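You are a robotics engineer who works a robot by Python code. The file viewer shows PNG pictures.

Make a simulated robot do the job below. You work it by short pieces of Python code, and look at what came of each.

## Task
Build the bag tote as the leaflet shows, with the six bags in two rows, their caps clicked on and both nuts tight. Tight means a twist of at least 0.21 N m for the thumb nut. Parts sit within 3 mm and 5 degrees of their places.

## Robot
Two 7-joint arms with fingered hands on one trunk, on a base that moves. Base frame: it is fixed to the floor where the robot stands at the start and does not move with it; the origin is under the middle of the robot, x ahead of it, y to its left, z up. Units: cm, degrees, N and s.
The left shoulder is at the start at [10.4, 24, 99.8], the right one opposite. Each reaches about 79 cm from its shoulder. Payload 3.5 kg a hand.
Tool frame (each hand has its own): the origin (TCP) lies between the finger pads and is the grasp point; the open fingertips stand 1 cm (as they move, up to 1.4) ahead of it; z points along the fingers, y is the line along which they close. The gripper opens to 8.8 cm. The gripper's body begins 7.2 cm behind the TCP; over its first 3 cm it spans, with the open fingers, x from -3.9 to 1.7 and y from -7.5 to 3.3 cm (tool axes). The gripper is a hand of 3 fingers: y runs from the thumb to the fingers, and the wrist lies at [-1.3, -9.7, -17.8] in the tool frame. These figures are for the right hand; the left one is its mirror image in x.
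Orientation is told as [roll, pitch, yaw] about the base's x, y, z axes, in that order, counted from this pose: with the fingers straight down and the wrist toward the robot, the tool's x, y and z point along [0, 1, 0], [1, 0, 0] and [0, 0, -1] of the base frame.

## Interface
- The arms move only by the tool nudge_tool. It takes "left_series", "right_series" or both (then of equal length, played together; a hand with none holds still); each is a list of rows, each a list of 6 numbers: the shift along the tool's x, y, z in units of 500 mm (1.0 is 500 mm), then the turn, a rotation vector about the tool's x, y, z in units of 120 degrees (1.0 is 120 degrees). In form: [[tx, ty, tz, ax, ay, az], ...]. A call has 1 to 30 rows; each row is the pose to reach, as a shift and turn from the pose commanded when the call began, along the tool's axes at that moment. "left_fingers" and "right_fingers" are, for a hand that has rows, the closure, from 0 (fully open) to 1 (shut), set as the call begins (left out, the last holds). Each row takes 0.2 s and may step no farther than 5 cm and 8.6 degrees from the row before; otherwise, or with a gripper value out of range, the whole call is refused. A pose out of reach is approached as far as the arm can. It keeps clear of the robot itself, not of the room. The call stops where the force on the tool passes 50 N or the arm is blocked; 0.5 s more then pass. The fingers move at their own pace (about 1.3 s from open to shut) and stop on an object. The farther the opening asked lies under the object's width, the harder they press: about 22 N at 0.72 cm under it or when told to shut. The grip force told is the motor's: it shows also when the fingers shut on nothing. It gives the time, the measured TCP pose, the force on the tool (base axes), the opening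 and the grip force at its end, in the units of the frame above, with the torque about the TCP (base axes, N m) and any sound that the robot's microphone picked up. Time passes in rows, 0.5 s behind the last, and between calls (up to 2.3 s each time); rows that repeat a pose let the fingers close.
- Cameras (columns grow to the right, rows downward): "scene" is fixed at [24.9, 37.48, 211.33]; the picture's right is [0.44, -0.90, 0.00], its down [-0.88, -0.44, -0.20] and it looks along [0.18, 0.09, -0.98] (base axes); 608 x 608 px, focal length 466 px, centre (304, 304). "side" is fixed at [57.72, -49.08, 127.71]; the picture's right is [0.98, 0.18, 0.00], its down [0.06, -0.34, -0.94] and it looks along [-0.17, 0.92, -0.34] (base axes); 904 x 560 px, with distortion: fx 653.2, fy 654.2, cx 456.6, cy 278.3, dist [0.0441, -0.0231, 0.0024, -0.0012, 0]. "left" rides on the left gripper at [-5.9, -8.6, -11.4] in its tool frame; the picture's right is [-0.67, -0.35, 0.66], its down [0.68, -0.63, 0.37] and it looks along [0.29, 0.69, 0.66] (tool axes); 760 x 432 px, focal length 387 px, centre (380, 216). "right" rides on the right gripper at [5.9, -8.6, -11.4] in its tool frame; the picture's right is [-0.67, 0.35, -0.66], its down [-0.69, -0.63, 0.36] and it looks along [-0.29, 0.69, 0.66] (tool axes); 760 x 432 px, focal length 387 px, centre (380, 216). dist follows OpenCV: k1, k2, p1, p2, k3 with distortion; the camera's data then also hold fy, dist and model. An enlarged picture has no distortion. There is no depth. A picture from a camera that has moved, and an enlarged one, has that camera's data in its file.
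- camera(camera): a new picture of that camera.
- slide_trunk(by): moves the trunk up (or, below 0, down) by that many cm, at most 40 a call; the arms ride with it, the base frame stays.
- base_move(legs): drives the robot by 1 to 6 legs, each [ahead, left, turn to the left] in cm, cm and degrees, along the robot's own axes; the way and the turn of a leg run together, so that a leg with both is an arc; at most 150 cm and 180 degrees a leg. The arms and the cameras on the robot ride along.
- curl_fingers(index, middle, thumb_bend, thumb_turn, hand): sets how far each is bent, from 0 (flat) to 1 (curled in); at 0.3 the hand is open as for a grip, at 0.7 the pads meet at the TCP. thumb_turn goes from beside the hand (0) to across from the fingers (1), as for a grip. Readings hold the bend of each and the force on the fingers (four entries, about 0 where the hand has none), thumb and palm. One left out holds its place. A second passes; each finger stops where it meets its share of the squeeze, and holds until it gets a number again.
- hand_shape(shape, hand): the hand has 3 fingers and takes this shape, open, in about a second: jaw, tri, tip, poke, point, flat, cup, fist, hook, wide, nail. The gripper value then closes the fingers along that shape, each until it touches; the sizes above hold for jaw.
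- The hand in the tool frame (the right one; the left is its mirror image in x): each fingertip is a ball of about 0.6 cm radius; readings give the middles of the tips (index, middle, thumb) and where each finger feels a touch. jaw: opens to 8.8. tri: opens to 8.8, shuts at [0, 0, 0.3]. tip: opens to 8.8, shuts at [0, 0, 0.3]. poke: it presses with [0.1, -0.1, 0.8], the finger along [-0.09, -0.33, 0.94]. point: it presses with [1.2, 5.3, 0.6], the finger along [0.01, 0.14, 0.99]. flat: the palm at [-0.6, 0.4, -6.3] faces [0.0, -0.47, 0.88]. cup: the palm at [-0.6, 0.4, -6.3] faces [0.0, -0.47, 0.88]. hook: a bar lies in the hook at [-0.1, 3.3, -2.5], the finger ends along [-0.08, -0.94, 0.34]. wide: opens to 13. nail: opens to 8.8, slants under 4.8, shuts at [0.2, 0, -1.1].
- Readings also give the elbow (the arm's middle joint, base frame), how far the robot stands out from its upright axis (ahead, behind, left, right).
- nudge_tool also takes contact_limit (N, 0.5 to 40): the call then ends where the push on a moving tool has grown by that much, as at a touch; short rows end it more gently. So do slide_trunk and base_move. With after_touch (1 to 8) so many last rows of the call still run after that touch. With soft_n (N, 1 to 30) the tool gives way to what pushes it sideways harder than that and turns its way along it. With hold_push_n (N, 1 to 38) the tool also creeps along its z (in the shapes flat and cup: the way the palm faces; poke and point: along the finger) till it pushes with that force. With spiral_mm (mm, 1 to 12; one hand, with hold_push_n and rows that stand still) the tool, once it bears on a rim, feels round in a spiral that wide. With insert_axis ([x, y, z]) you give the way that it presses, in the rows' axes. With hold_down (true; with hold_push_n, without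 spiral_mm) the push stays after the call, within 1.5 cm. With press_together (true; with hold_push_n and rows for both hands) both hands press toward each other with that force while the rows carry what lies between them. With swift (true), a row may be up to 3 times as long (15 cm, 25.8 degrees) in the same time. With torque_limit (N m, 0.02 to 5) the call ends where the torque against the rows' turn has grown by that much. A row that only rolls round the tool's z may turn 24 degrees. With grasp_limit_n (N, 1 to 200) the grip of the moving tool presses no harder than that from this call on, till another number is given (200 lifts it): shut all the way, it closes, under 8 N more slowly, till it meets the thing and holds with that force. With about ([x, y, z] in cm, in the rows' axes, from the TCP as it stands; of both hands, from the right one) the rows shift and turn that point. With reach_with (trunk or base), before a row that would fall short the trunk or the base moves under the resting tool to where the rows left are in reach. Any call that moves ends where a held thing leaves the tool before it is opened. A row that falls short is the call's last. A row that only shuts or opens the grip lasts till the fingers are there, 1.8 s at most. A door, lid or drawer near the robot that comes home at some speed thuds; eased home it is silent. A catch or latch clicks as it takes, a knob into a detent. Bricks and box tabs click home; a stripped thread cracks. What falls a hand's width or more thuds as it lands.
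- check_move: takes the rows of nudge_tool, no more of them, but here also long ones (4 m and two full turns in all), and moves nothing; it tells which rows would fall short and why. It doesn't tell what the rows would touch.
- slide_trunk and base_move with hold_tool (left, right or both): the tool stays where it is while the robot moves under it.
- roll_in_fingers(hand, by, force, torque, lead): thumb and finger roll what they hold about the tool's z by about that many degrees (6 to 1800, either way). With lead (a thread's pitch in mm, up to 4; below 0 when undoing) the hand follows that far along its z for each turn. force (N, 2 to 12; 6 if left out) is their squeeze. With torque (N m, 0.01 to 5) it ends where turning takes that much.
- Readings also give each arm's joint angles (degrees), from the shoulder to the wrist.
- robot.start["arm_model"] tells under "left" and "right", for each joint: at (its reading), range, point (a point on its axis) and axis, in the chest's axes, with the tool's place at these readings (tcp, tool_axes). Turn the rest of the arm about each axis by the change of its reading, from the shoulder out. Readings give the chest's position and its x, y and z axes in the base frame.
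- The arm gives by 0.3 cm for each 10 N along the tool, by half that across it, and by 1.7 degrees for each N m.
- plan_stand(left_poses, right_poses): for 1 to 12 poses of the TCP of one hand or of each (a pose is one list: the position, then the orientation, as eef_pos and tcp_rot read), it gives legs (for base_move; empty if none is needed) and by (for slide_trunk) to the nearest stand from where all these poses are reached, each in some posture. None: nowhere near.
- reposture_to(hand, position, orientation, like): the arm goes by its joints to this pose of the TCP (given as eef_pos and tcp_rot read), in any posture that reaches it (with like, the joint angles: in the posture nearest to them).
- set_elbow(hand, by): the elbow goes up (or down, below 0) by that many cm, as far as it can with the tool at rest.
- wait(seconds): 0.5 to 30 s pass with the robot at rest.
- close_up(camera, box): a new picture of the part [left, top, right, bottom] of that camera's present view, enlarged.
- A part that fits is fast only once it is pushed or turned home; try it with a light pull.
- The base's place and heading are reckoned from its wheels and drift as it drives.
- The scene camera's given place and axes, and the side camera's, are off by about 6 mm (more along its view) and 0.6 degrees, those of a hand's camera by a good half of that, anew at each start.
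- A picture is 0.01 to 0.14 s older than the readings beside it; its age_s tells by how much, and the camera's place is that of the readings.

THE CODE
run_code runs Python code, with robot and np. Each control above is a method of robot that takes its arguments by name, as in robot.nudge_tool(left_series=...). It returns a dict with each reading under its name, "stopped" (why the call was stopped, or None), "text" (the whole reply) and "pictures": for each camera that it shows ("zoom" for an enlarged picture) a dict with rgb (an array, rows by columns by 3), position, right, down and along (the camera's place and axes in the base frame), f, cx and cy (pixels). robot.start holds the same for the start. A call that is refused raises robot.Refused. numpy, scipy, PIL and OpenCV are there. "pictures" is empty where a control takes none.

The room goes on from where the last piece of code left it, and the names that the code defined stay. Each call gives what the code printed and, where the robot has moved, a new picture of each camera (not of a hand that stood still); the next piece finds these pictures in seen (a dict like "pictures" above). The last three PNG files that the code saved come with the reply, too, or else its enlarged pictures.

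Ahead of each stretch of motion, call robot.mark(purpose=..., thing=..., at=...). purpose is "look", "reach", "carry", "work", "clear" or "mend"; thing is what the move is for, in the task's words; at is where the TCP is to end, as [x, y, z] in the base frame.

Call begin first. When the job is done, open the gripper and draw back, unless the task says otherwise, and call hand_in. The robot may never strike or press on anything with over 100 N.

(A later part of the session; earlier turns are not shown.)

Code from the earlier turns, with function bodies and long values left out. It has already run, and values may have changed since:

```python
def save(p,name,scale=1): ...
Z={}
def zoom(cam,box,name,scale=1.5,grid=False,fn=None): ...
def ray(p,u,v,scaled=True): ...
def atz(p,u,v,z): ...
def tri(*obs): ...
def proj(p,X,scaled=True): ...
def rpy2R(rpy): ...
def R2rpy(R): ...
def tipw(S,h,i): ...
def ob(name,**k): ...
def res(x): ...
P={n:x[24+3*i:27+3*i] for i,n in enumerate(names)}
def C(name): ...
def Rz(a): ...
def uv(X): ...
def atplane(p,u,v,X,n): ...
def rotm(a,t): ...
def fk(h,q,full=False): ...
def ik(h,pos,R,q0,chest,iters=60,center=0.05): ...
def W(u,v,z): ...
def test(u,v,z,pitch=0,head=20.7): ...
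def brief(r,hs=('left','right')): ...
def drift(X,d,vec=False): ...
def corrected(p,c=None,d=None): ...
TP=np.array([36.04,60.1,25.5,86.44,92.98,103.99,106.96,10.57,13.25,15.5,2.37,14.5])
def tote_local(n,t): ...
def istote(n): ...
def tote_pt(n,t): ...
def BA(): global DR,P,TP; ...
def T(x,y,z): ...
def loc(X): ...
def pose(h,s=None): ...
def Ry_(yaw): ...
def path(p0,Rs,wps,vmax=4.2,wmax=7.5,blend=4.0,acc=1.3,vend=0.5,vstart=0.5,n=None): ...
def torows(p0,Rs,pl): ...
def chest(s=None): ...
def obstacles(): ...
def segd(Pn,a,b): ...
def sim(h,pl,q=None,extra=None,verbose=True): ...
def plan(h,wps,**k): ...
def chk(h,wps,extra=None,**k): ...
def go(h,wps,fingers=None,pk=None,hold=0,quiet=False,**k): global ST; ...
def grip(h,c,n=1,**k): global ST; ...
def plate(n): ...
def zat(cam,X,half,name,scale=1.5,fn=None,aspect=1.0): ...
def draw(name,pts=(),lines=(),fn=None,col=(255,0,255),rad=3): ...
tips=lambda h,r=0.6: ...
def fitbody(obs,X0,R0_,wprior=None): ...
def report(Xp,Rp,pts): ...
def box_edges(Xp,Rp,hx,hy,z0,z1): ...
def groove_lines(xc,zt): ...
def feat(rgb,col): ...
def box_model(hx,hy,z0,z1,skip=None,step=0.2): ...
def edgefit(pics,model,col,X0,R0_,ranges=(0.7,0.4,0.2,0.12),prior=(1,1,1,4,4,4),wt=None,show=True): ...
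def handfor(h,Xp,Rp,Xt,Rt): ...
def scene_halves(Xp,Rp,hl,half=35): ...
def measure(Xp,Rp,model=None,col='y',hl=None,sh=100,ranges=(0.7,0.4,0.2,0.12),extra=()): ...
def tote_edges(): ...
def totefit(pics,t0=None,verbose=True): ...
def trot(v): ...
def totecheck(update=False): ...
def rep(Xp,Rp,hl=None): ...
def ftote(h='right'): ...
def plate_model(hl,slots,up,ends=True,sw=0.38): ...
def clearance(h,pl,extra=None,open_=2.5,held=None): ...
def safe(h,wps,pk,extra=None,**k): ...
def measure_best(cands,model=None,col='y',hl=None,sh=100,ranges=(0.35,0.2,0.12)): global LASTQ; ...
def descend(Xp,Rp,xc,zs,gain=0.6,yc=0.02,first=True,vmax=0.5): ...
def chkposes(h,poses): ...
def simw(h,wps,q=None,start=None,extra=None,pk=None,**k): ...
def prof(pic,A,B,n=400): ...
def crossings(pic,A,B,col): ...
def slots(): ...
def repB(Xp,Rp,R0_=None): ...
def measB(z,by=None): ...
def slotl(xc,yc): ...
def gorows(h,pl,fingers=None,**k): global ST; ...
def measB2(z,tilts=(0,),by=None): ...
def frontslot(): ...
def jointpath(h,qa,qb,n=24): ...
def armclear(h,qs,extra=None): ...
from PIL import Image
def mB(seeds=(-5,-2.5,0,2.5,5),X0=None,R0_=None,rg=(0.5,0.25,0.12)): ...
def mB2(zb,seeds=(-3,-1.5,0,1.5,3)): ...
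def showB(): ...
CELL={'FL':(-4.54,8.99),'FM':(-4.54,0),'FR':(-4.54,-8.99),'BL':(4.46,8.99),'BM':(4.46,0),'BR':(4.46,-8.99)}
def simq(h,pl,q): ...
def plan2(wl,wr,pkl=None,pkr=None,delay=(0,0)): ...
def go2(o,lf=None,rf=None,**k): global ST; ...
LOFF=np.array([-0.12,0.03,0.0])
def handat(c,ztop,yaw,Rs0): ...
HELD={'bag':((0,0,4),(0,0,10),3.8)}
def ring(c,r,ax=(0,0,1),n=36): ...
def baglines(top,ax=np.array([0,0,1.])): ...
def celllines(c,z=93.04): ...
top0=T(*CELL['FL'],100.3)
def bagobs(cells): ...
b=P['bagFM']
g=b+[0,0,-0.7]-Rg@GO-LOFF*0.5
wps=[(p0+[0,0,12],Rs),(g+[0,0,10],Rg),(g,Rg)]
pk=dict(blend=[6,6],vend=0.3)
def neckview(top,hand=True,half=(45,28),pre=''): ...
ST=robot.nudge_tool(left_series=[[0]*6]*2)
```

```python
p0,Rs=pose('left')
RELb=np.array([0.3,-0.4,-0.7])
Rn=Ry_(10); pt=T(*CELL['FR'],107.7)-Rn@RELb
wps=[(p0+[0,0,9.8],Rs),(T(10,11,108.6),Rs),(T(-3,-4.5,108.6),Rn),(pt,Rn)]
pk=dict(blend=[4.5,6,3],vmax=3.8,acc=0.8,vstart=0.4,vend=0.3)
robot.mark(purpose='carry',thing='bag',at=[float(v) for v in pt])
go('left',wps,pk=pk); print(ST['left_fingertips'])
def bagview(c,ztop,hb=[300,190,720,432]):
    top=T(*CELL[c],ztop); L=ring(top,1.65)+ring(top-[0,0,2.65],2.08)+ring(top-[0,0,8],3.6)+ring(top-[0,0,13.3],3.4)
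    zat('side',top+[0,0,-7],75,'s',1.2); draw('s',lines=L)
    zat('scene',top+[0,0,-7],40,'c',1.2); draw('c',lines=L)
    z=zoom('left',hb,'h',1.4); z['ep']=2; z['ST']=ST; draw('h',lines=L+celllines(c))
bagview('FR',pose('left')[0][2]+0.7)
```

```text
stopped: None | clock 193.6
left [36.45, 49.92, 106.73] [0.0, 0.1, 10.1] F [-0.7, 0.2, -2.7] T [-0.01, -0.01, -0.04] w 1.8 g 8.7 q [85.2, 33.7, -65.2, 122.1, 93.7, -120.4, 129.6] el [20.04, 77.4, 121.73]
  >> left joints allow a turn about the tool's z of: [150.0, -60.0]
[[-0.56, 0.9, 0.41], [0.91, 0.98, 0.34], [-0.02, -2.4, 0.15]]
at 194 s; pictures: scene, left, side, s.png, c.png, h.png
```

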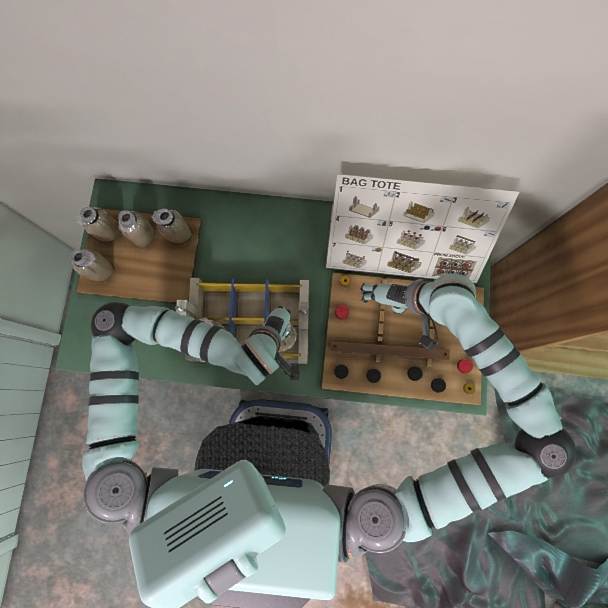

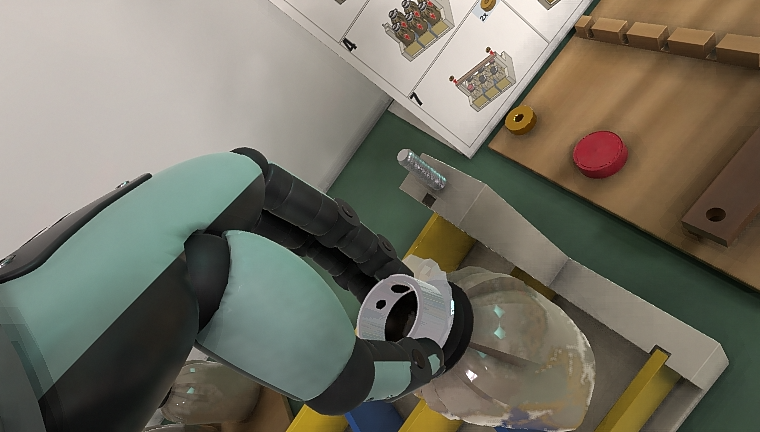

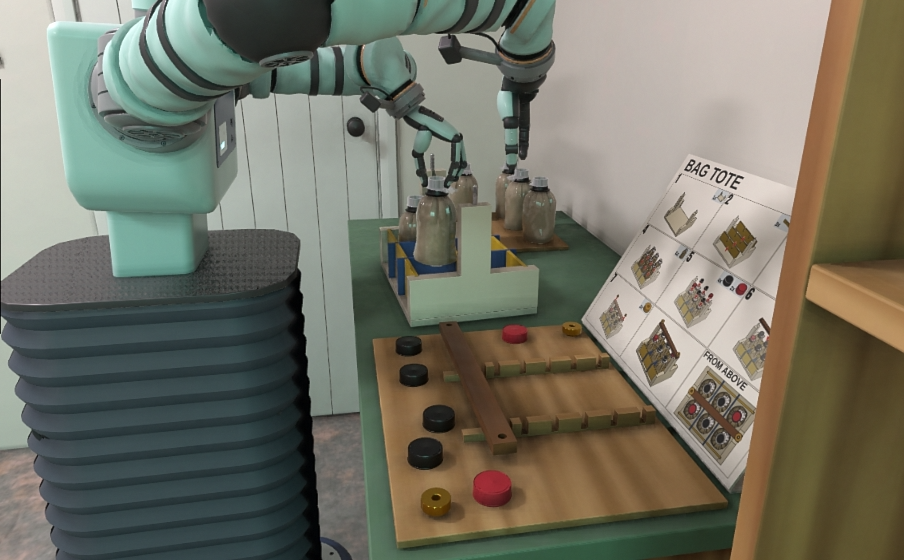

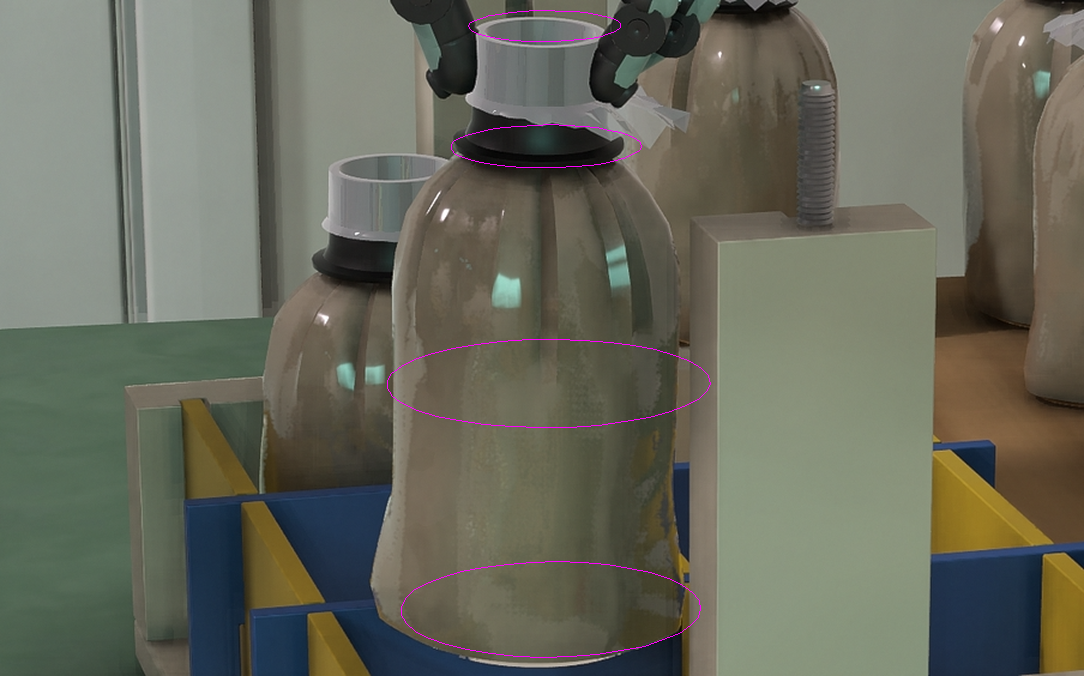

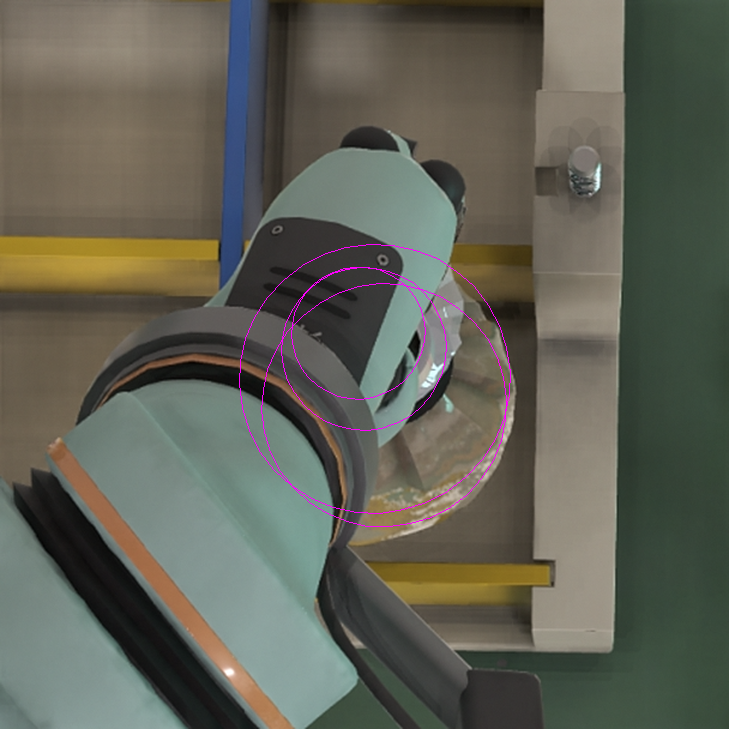

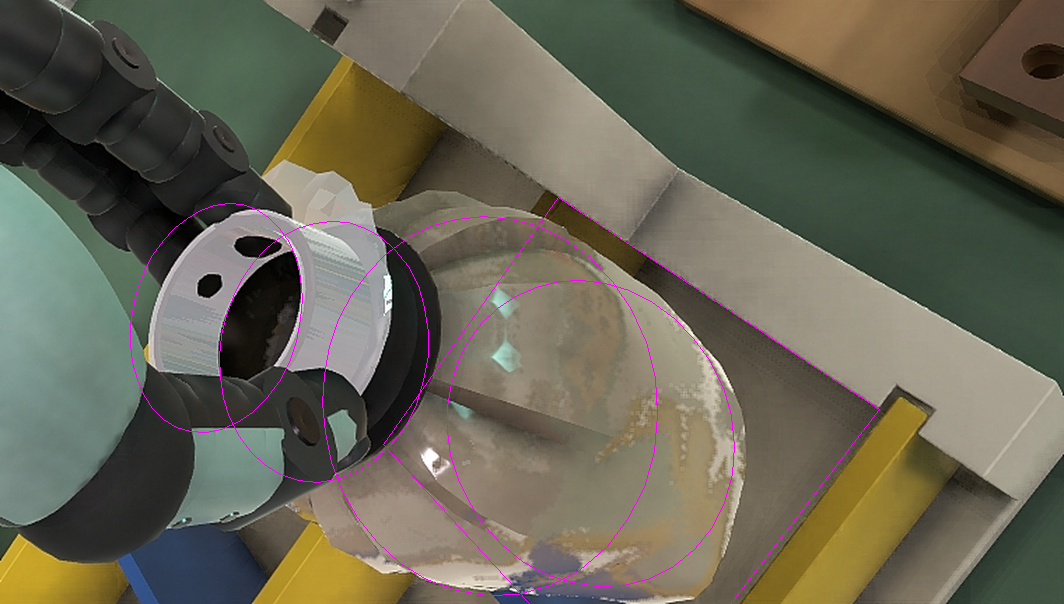

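```python
def setdown(c,dx,dy,rx=0,ry=0,zend=99.0):
    p1,R1=pose('left'); d=Rz(TP[2])@np.array([dx,dy,0]); Rn=trot([rx,ry,0])@R1
    tg=np.r_[p1[:2]+d[:2],zend]
    robot.mark(purpose='carry',thing='bag',at=[float(v) for v in tg])
    zs=[p1[2]-0.25]+list(np.arange(p1[2]-0.75,zend+0.8,-0.5))+list(np.linspace(zend+0.6,zend,4))
    gorows('left',[(np.r_[tg[:2],z],Rn) for z in zs],contact_limit=3.0); brief(ST,('left',))
setdown('FR',0.11,0.15,0,-1.4)
bagview('FR',100.25)
```

```text
stopped: stopped in row 17 (left hand): the force on the tool changed by as much as was asked; the commanded pose now lies on the row's line, as far along as the tool got | clock 197.5
left [36.33, 50.35, 99.68] [0.4, -1.2, 10.2] F [0.2, 0.0, -1.7] T [0.0, 0.0, -0.01] w 1.67 g 9.1 q [75.2, 31.3, -70.6, 122.0, 78.3, -117.5, 127.6] el [18.83, 77.3, 115.65]
  >> left joints allow a turn about the tool's z of: [170.0, -30.0] | stopped in row 17 (left hand): the force on the tool changed by as much as was asked; the commanded pose now lies on the row's line, as far along as the tool got
at 198 s; pictures: scene, left, side, s.png, c.png, h.png
```

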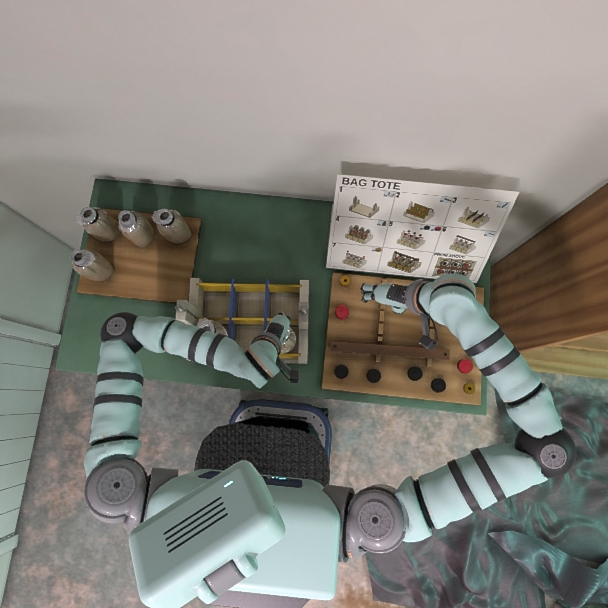

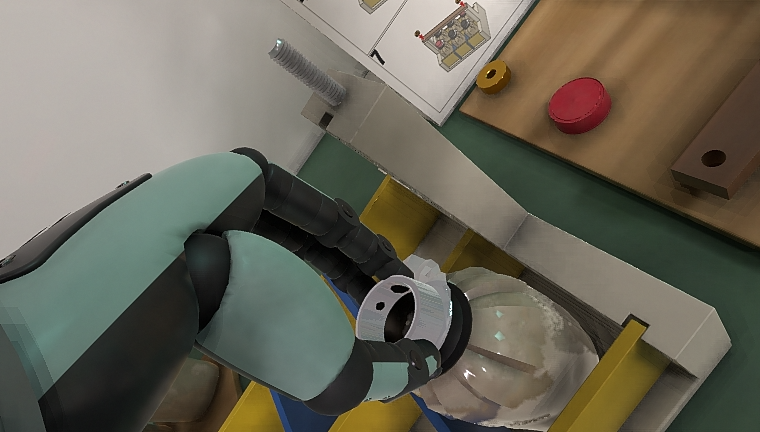

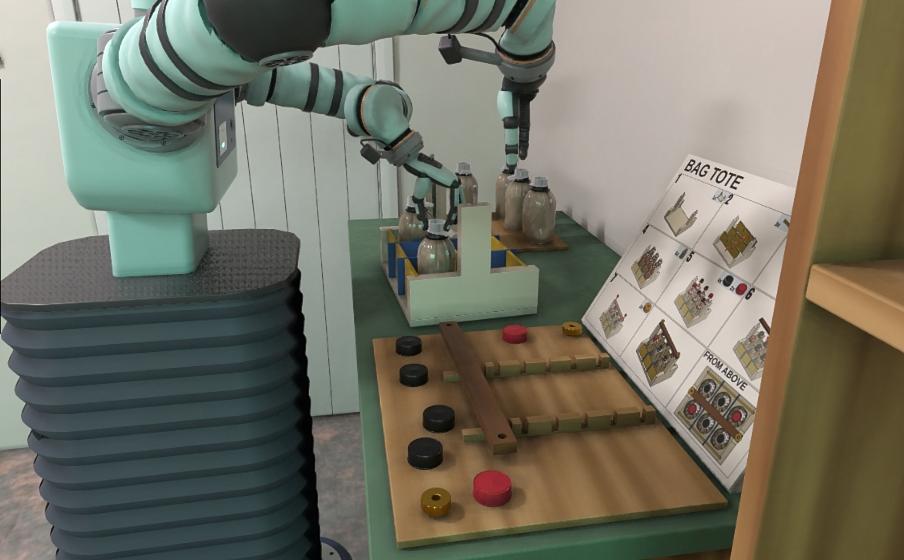

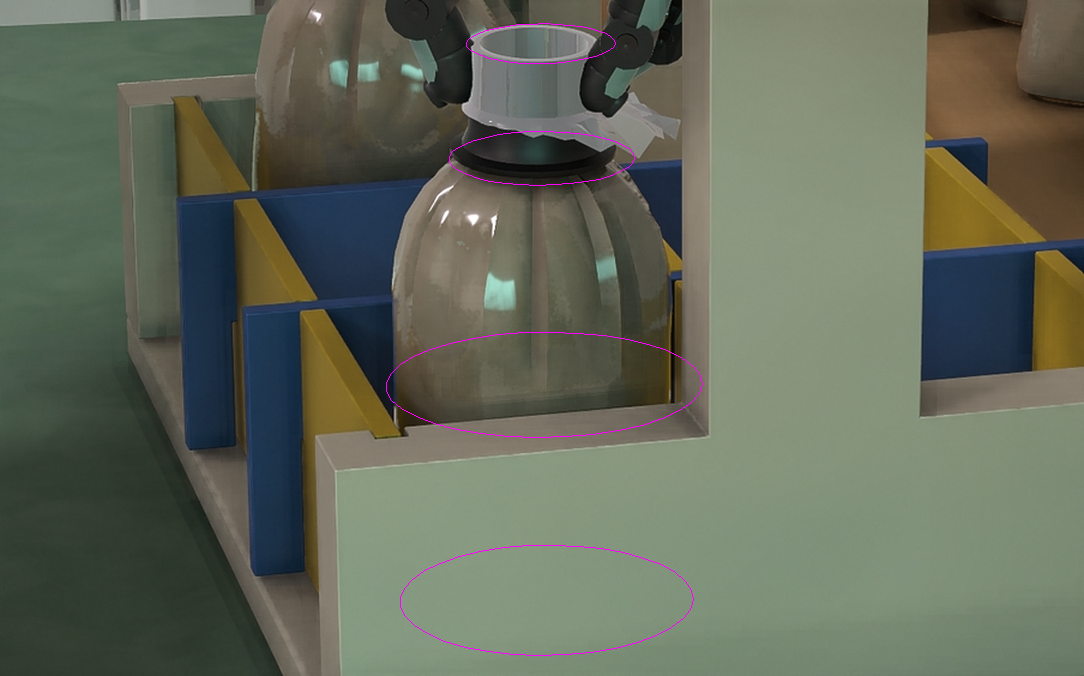

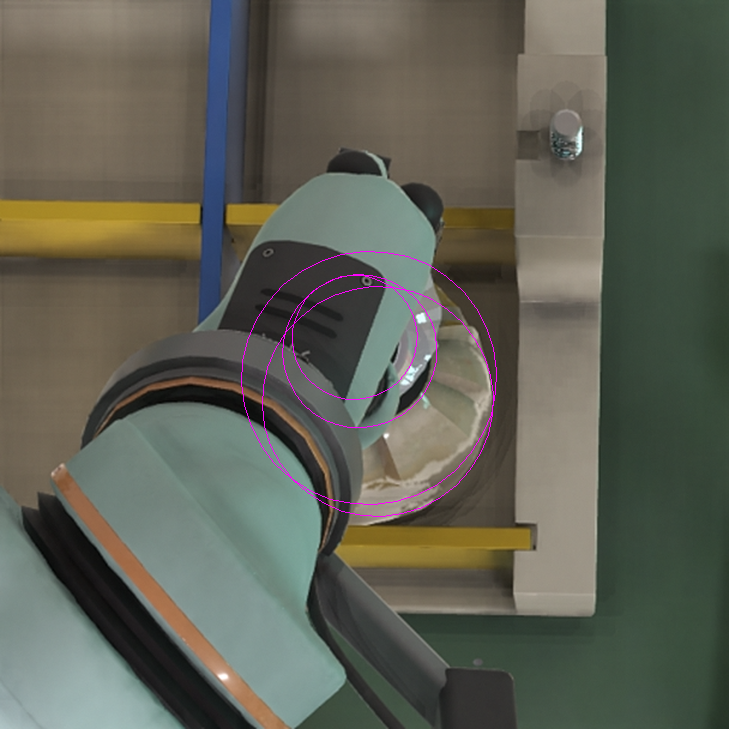

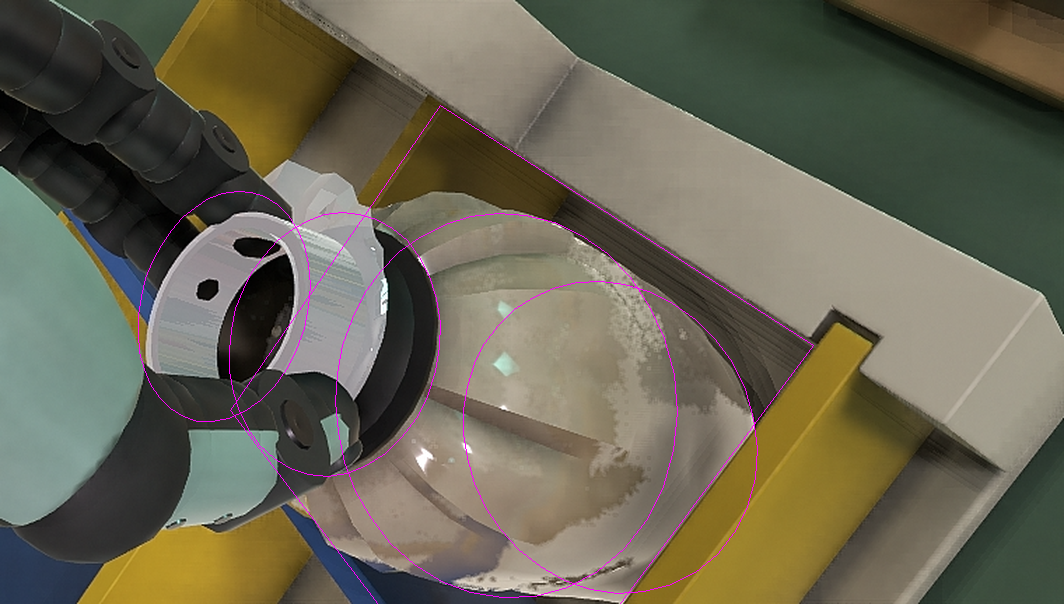

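```python
def nudge_release(dx,dy,c=0.43,lift=0.1):
    p1,R1=pose('left'); d=Rz(TP[2])@np.array([dx,dy,0])
    if np.hypot(dx,dy)>0:
        robot.mark(purpose='carry',thing='bag',at=[float(v) for v in p1+d])
        gorows('left',[(p1+d*t+[0,0,z],R1) for t,z in ((0.6,lift),(1,lift*0.6),(1,-0.15))]); brief(ST,('left',))
    robot.mark(purpose='clear',thing='bag',at=[float(v) for v in pose('left')[0]])
    grip('left',c)
nudge_release(0.24,0.0)
bagview('FR',100.25)
```

```text
stopped: None | clock 198.4
left [36.85, 50.29, 99.69] [0.4, -1.2, 10.2] F [-0.5, -0.1, 0.3] T [-0.01, -0.01, 0.01] w 1.68 g 8.8 q [75.0, 31.4, -70.3, 121.2, 77.8, -116.7, 126.4] el [18.88, 77.18, 115.85]
  >> left joints allow a turn about the tool's z of: [170.0, -30.0]
stopped: None | clock 199.8
left [36.81, 50.27, 99.64] [0.4, -1.1, 10.2] F [0.0, 0.0, 0.4] T [-0.02, 0.02, 0.02] w 5.12 g 0.1 q [74.9, 31.3, -70.4, 121.1, 77.7, -116.6, 126.3] el [19.04, 77.45, 115.7]
  >> left joints allow a turn about the tool's z of: [170.0, -30.0]
tips [[-0.49, 3.14, 0.25], [0.88, 3.01, 0.35], [-0.01, -3.5, 0.17]] ff [0.1, 0.1, 0.0, 0.1, 0.0, 0.0]
at 200 s; pictures: scene, left, side, s.png, c.png, h.png
```

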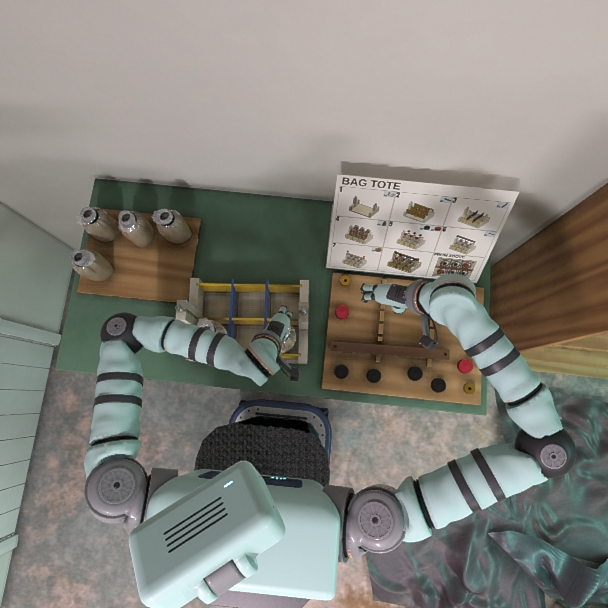

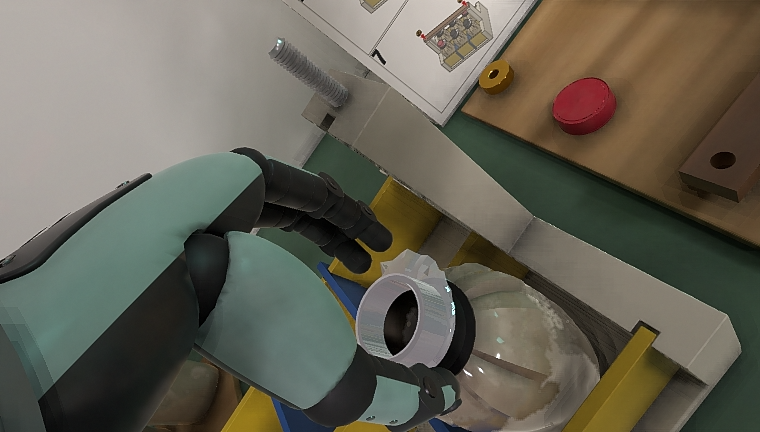

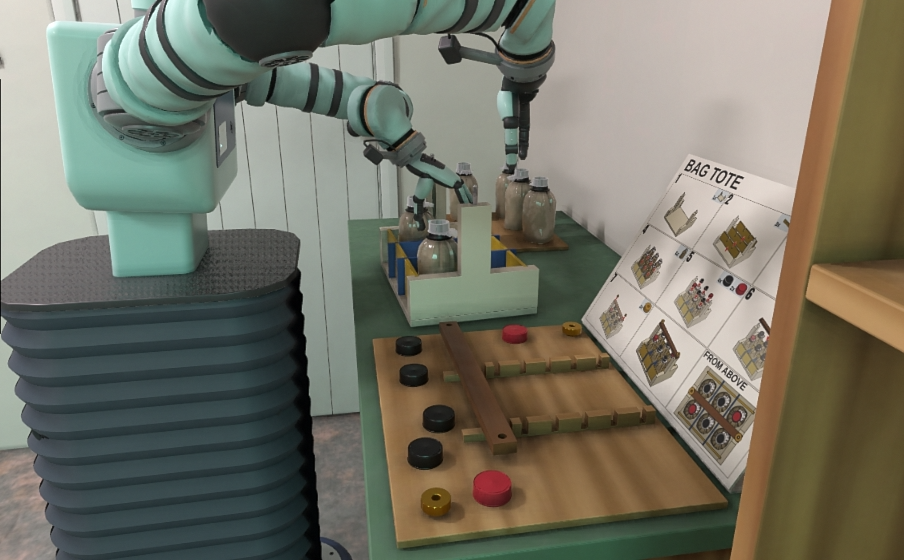

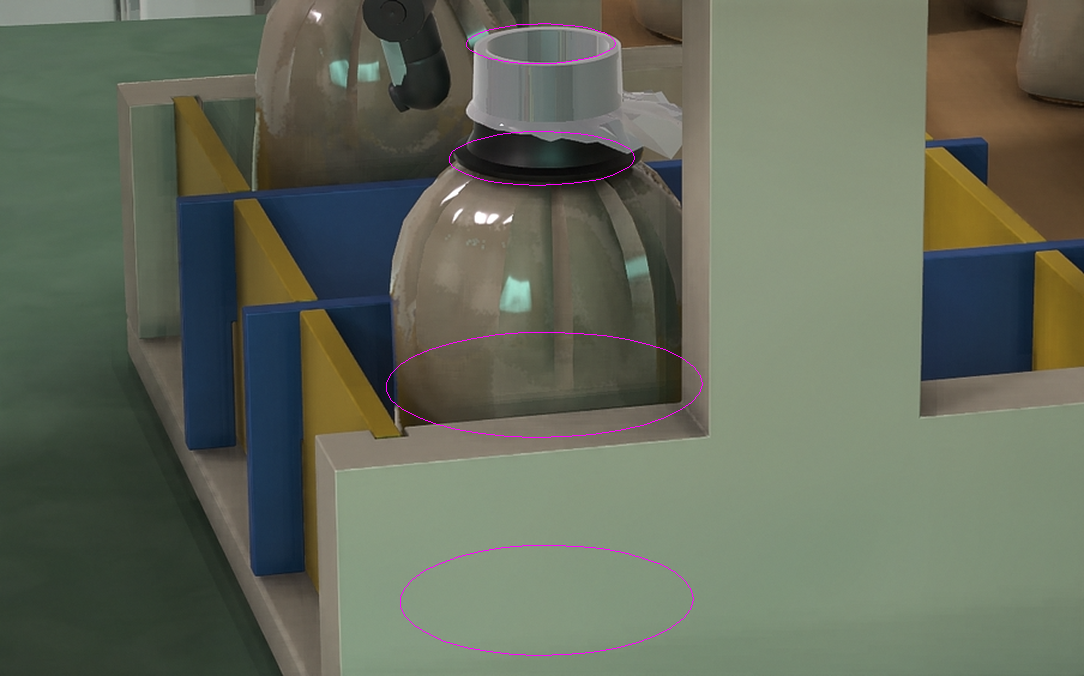

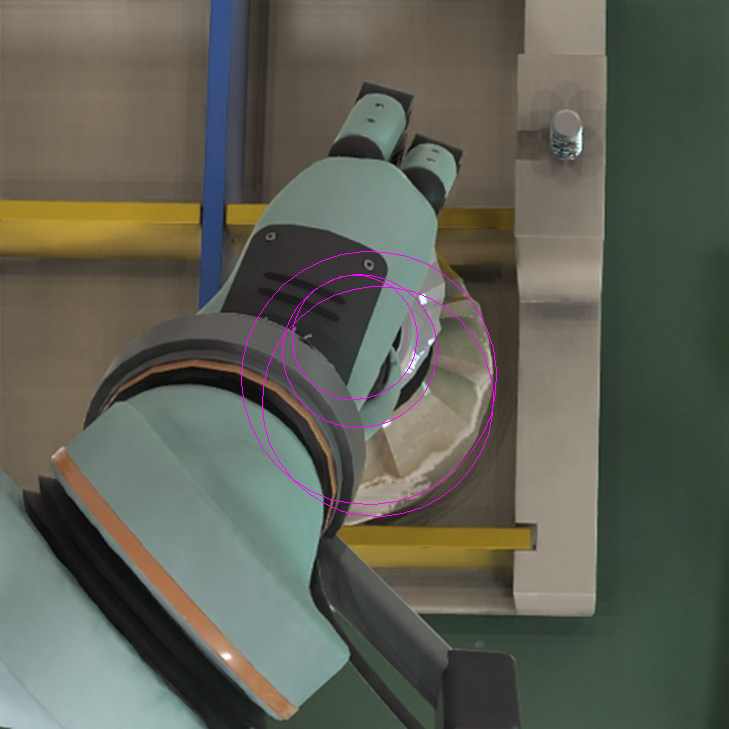

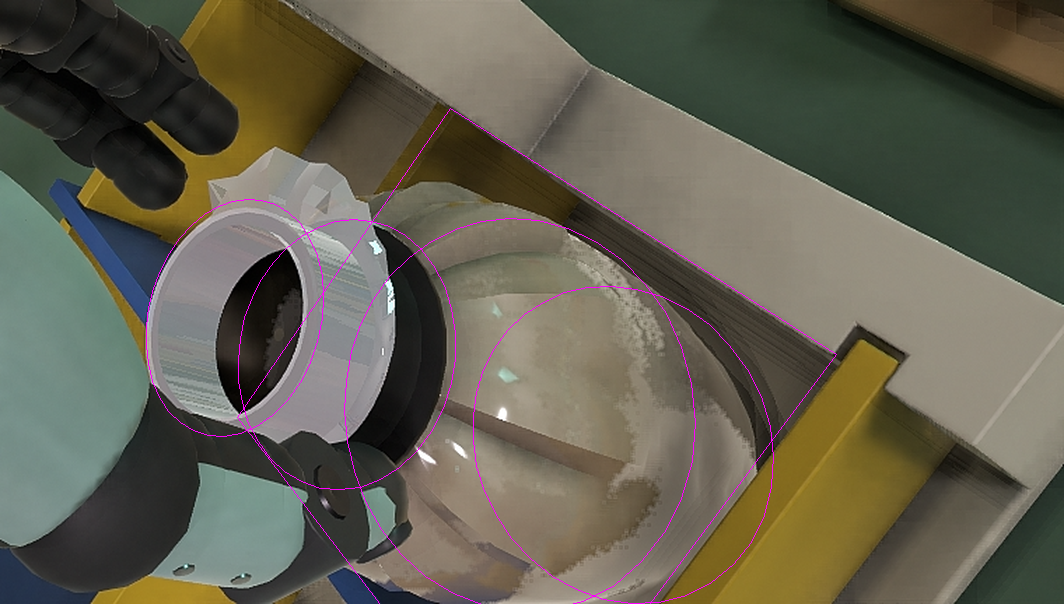

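```python
def reachbag(k,yaw=0,via=None,placed=(),c=0.38):
    global ST
    p0,Rs=pose('left'); b=P[k]; Rg=Ry_(yaw); g=b+[0,0,-0.75]-Rg@np.array([0.3,-0.17,0])-LOFF*0.5
    wps=[(np.r_[p0[:2],111.5],Rs)]+(via or [])+[(g+[0,0,10],Rg),(g,Rg)]
    pk=dict(blend=6,vend=0.3)
    safe('left',wps,pk,extra=bagobs(placed),open_=5.5)
    return b,g,wps,pk
b,g,wps,pk=reachbag('bagFL',yaw=10,placed=['FL'])
pl,rows=plan('left',wps,**pk); print(np.array([loc(p) for p,R in pl]).round(1).tolist())
```

```text
22 rows
sim q [ 41.  79. -38.  72. 110. -58.   0.] margin 16 err 0.0 elbow uv [ 27.  87. 119.] {('palm', 'postR'): np.float64(2.5)}
hand clearance {('th', 'postL'): 2.3, ('fi', 'postR'): 1.6, ('fi2', 'postR'): 1.4}
[[-3.7, -9.4, 100.8], [-3.7, -9.4, 103.2], [-3.7, -9.3, 106.8], [-3.3, -8.2, 109.7], [-2.4, -5.8, 111.1], [-1.2, -2.1, 111.1], [0.2, 1.9, 110.9], [1.6, 5.8, 110.7], [2.9, 9.7, 110.5], [4.3, 13.6, 110.3], [5.7, 17.5, 110.1], [7.0, 21.5, 109.9], [8.4, 25.4, 109.7], [9.7, 29.3, 109.5], [11.1, 33.2, 109.3], [12.5, 37.1, 109.1], [13.5, 40.1, 107.9], [14.0, 41.6, 105.7], [14.2, 42.0, 103.2], [14.2, 42.0, 101.0], [14.2, 42.0, 99.5], [14.2, 42.0, 98.8]]
at 200 s; pictures: none, as the robot has not moved
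```

```python
robot.mark(purpose='reach',thing='bag',at=[float(v) for v in g])
go('left',wps,pk=pk,fingers=0.38); print(ST['left_fingertips'])
neckview(b,pre='a')
ST=robot.nudge_tool(left_series=[[0]*6]*2,left_fingers=1.0,grasp_limit_n=10); brief(ST,('left',)); print(ST['left_fingertips'],ST['left_finger forces'])
neckview(b,pre='g')
```

```text
stopped: None | clock 205.3
left [29.99, 104.43, 98.95] [0.0, -0.1, 9.8] F [-0.6, -0.1, -0.6] T [0.02, 0.01, 0.0] w 5.28 g 0.0 q [32.6, 71.0, -16.1, 73.1, 100.7, -71.0, 4.7] el [-5.29, 89.91, 114.28]
  >> left joints allow a turn about the tool's z of: [50.0, -150.0]
[[-0.46, 3.32, 0.37], [0.88, 3.3, 0.25], [0.0, -3.36, 0.22]]
stopped: None | clock 207.2
left [29.97, 104.43, 98.97] [0.0, -0.1, 9.8] F [-0.8, 0.8, 0.2] T [0.02, -0.06, 0.01] w 2.42 g 6.3 q [32.6, 71.1, -16.1, 73.1, 100.7, -71.0, 4.7] el [-5.29, 89.91, 114.28]
  >> left joints allow a turn about the tool's z of: [50.0, -150.0]
[[-0.62, 1.47, 0.28], [0.92, 1.6, 0.32], [0.02, -2.19, 0.22]] [5.8, 2.1, 0.0, 0.1, 6.8, 0.1]
at 207 s; pictures: scene, left, side, asc.png, gsc.png
```

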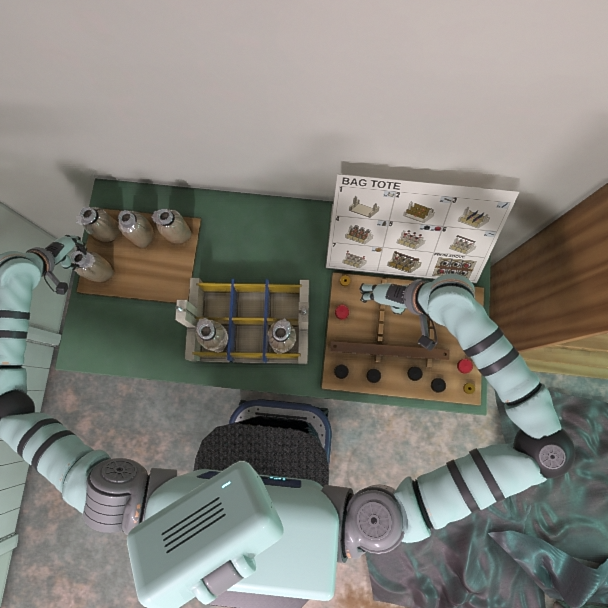

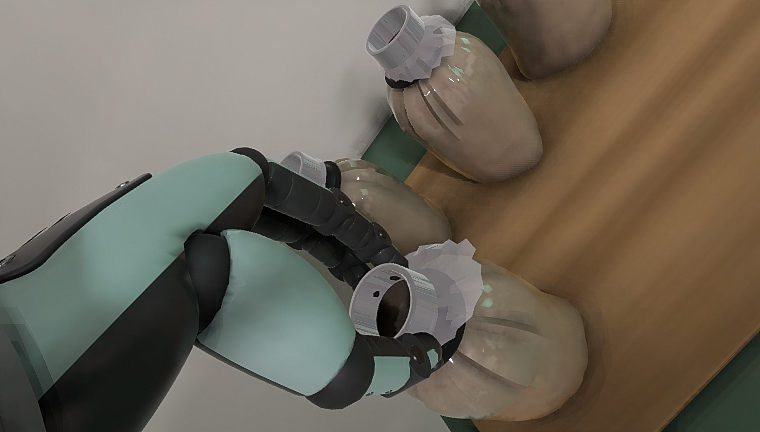

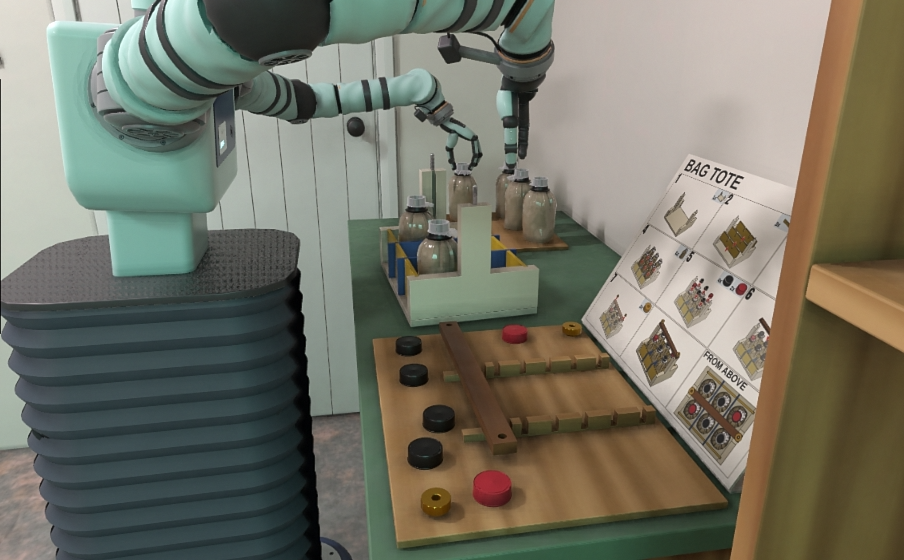

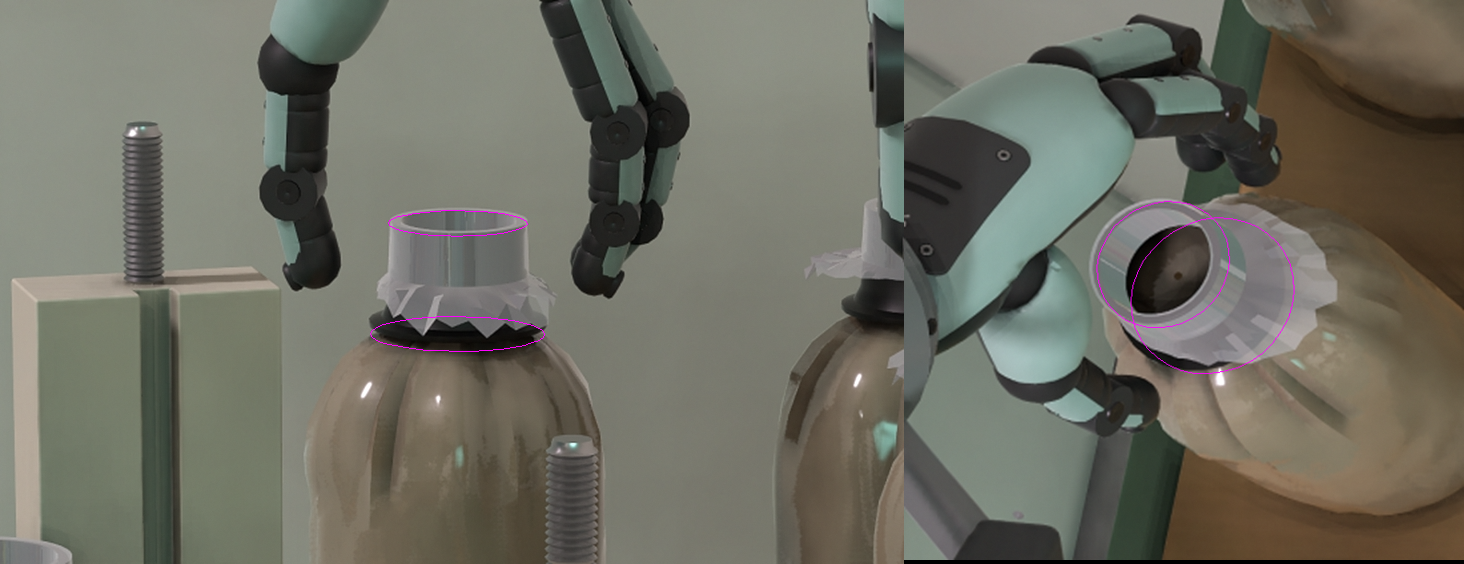

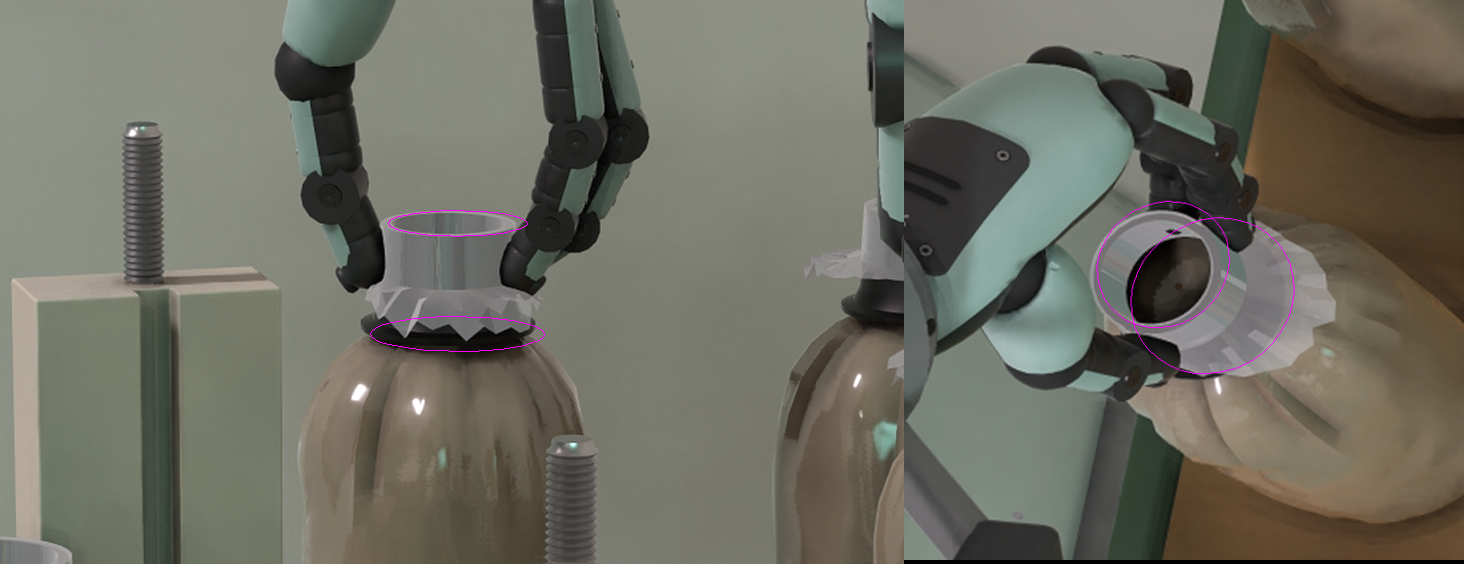

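```python
p0,Rs=pose('left')
RELb=np.array([0.33,-0.38,-0.7])
Rn=Ry_(10); pt=T(*CELL['FM'],107.7)-Rn@RELb
wps=[(p0+[0,0,9.8],Rs),(T(10.5,10,108.6),Rs),(T(5,0,108.6),Rn),(pt,Rn)]
pk=dict(blend=[4.5,5,5],vmax=4.0,acc=0.7,vstart=0.2,vend=0.3)
safe('left',wps,pk,extra=bagobs(['FL','FR']),held=HELD,open_=3.3)
robot.mark(purpose='carry',thing='bag',at=[float(v) for v in pt])
go('left',wps,pk=pk); print(ST['left_fingertips'])
bagview('FM',pose('left')[0][2]+0.7)
```

```text
23 rows
sim q [  81.   53.  -65.  135.   91. -110.  121.] margin 9 err 0.0 elbow uv [ 42.  75. 123.] {}
hand clearance {('bag', 'bagFL'): 2.6, ('bag', 'bagFR'): 1.7}
stopped: None | clock 213.0
left [32.59, 57.95, 106.83] [0.0, -0.1, 9.8] F [1.0, -0.2, -1.8] T [-0.04, 0.01, 0.03] w 1.78 g 10.4 q [75.1, 49.5, -57.6, 134.7, 93.6, -118.6, 122.0] el [13.47, 84.37, 119.76]
  >> left joints allow a turn about the tool's z of: [140.0, -90.0]
[[-0.51, 1.26, 0.34], [1.0, 1.38, 0.34], [0.01, -1.79, 0.17]]
at 213 s; pictures: scene, left, side, s.png, c.png, h.png
```

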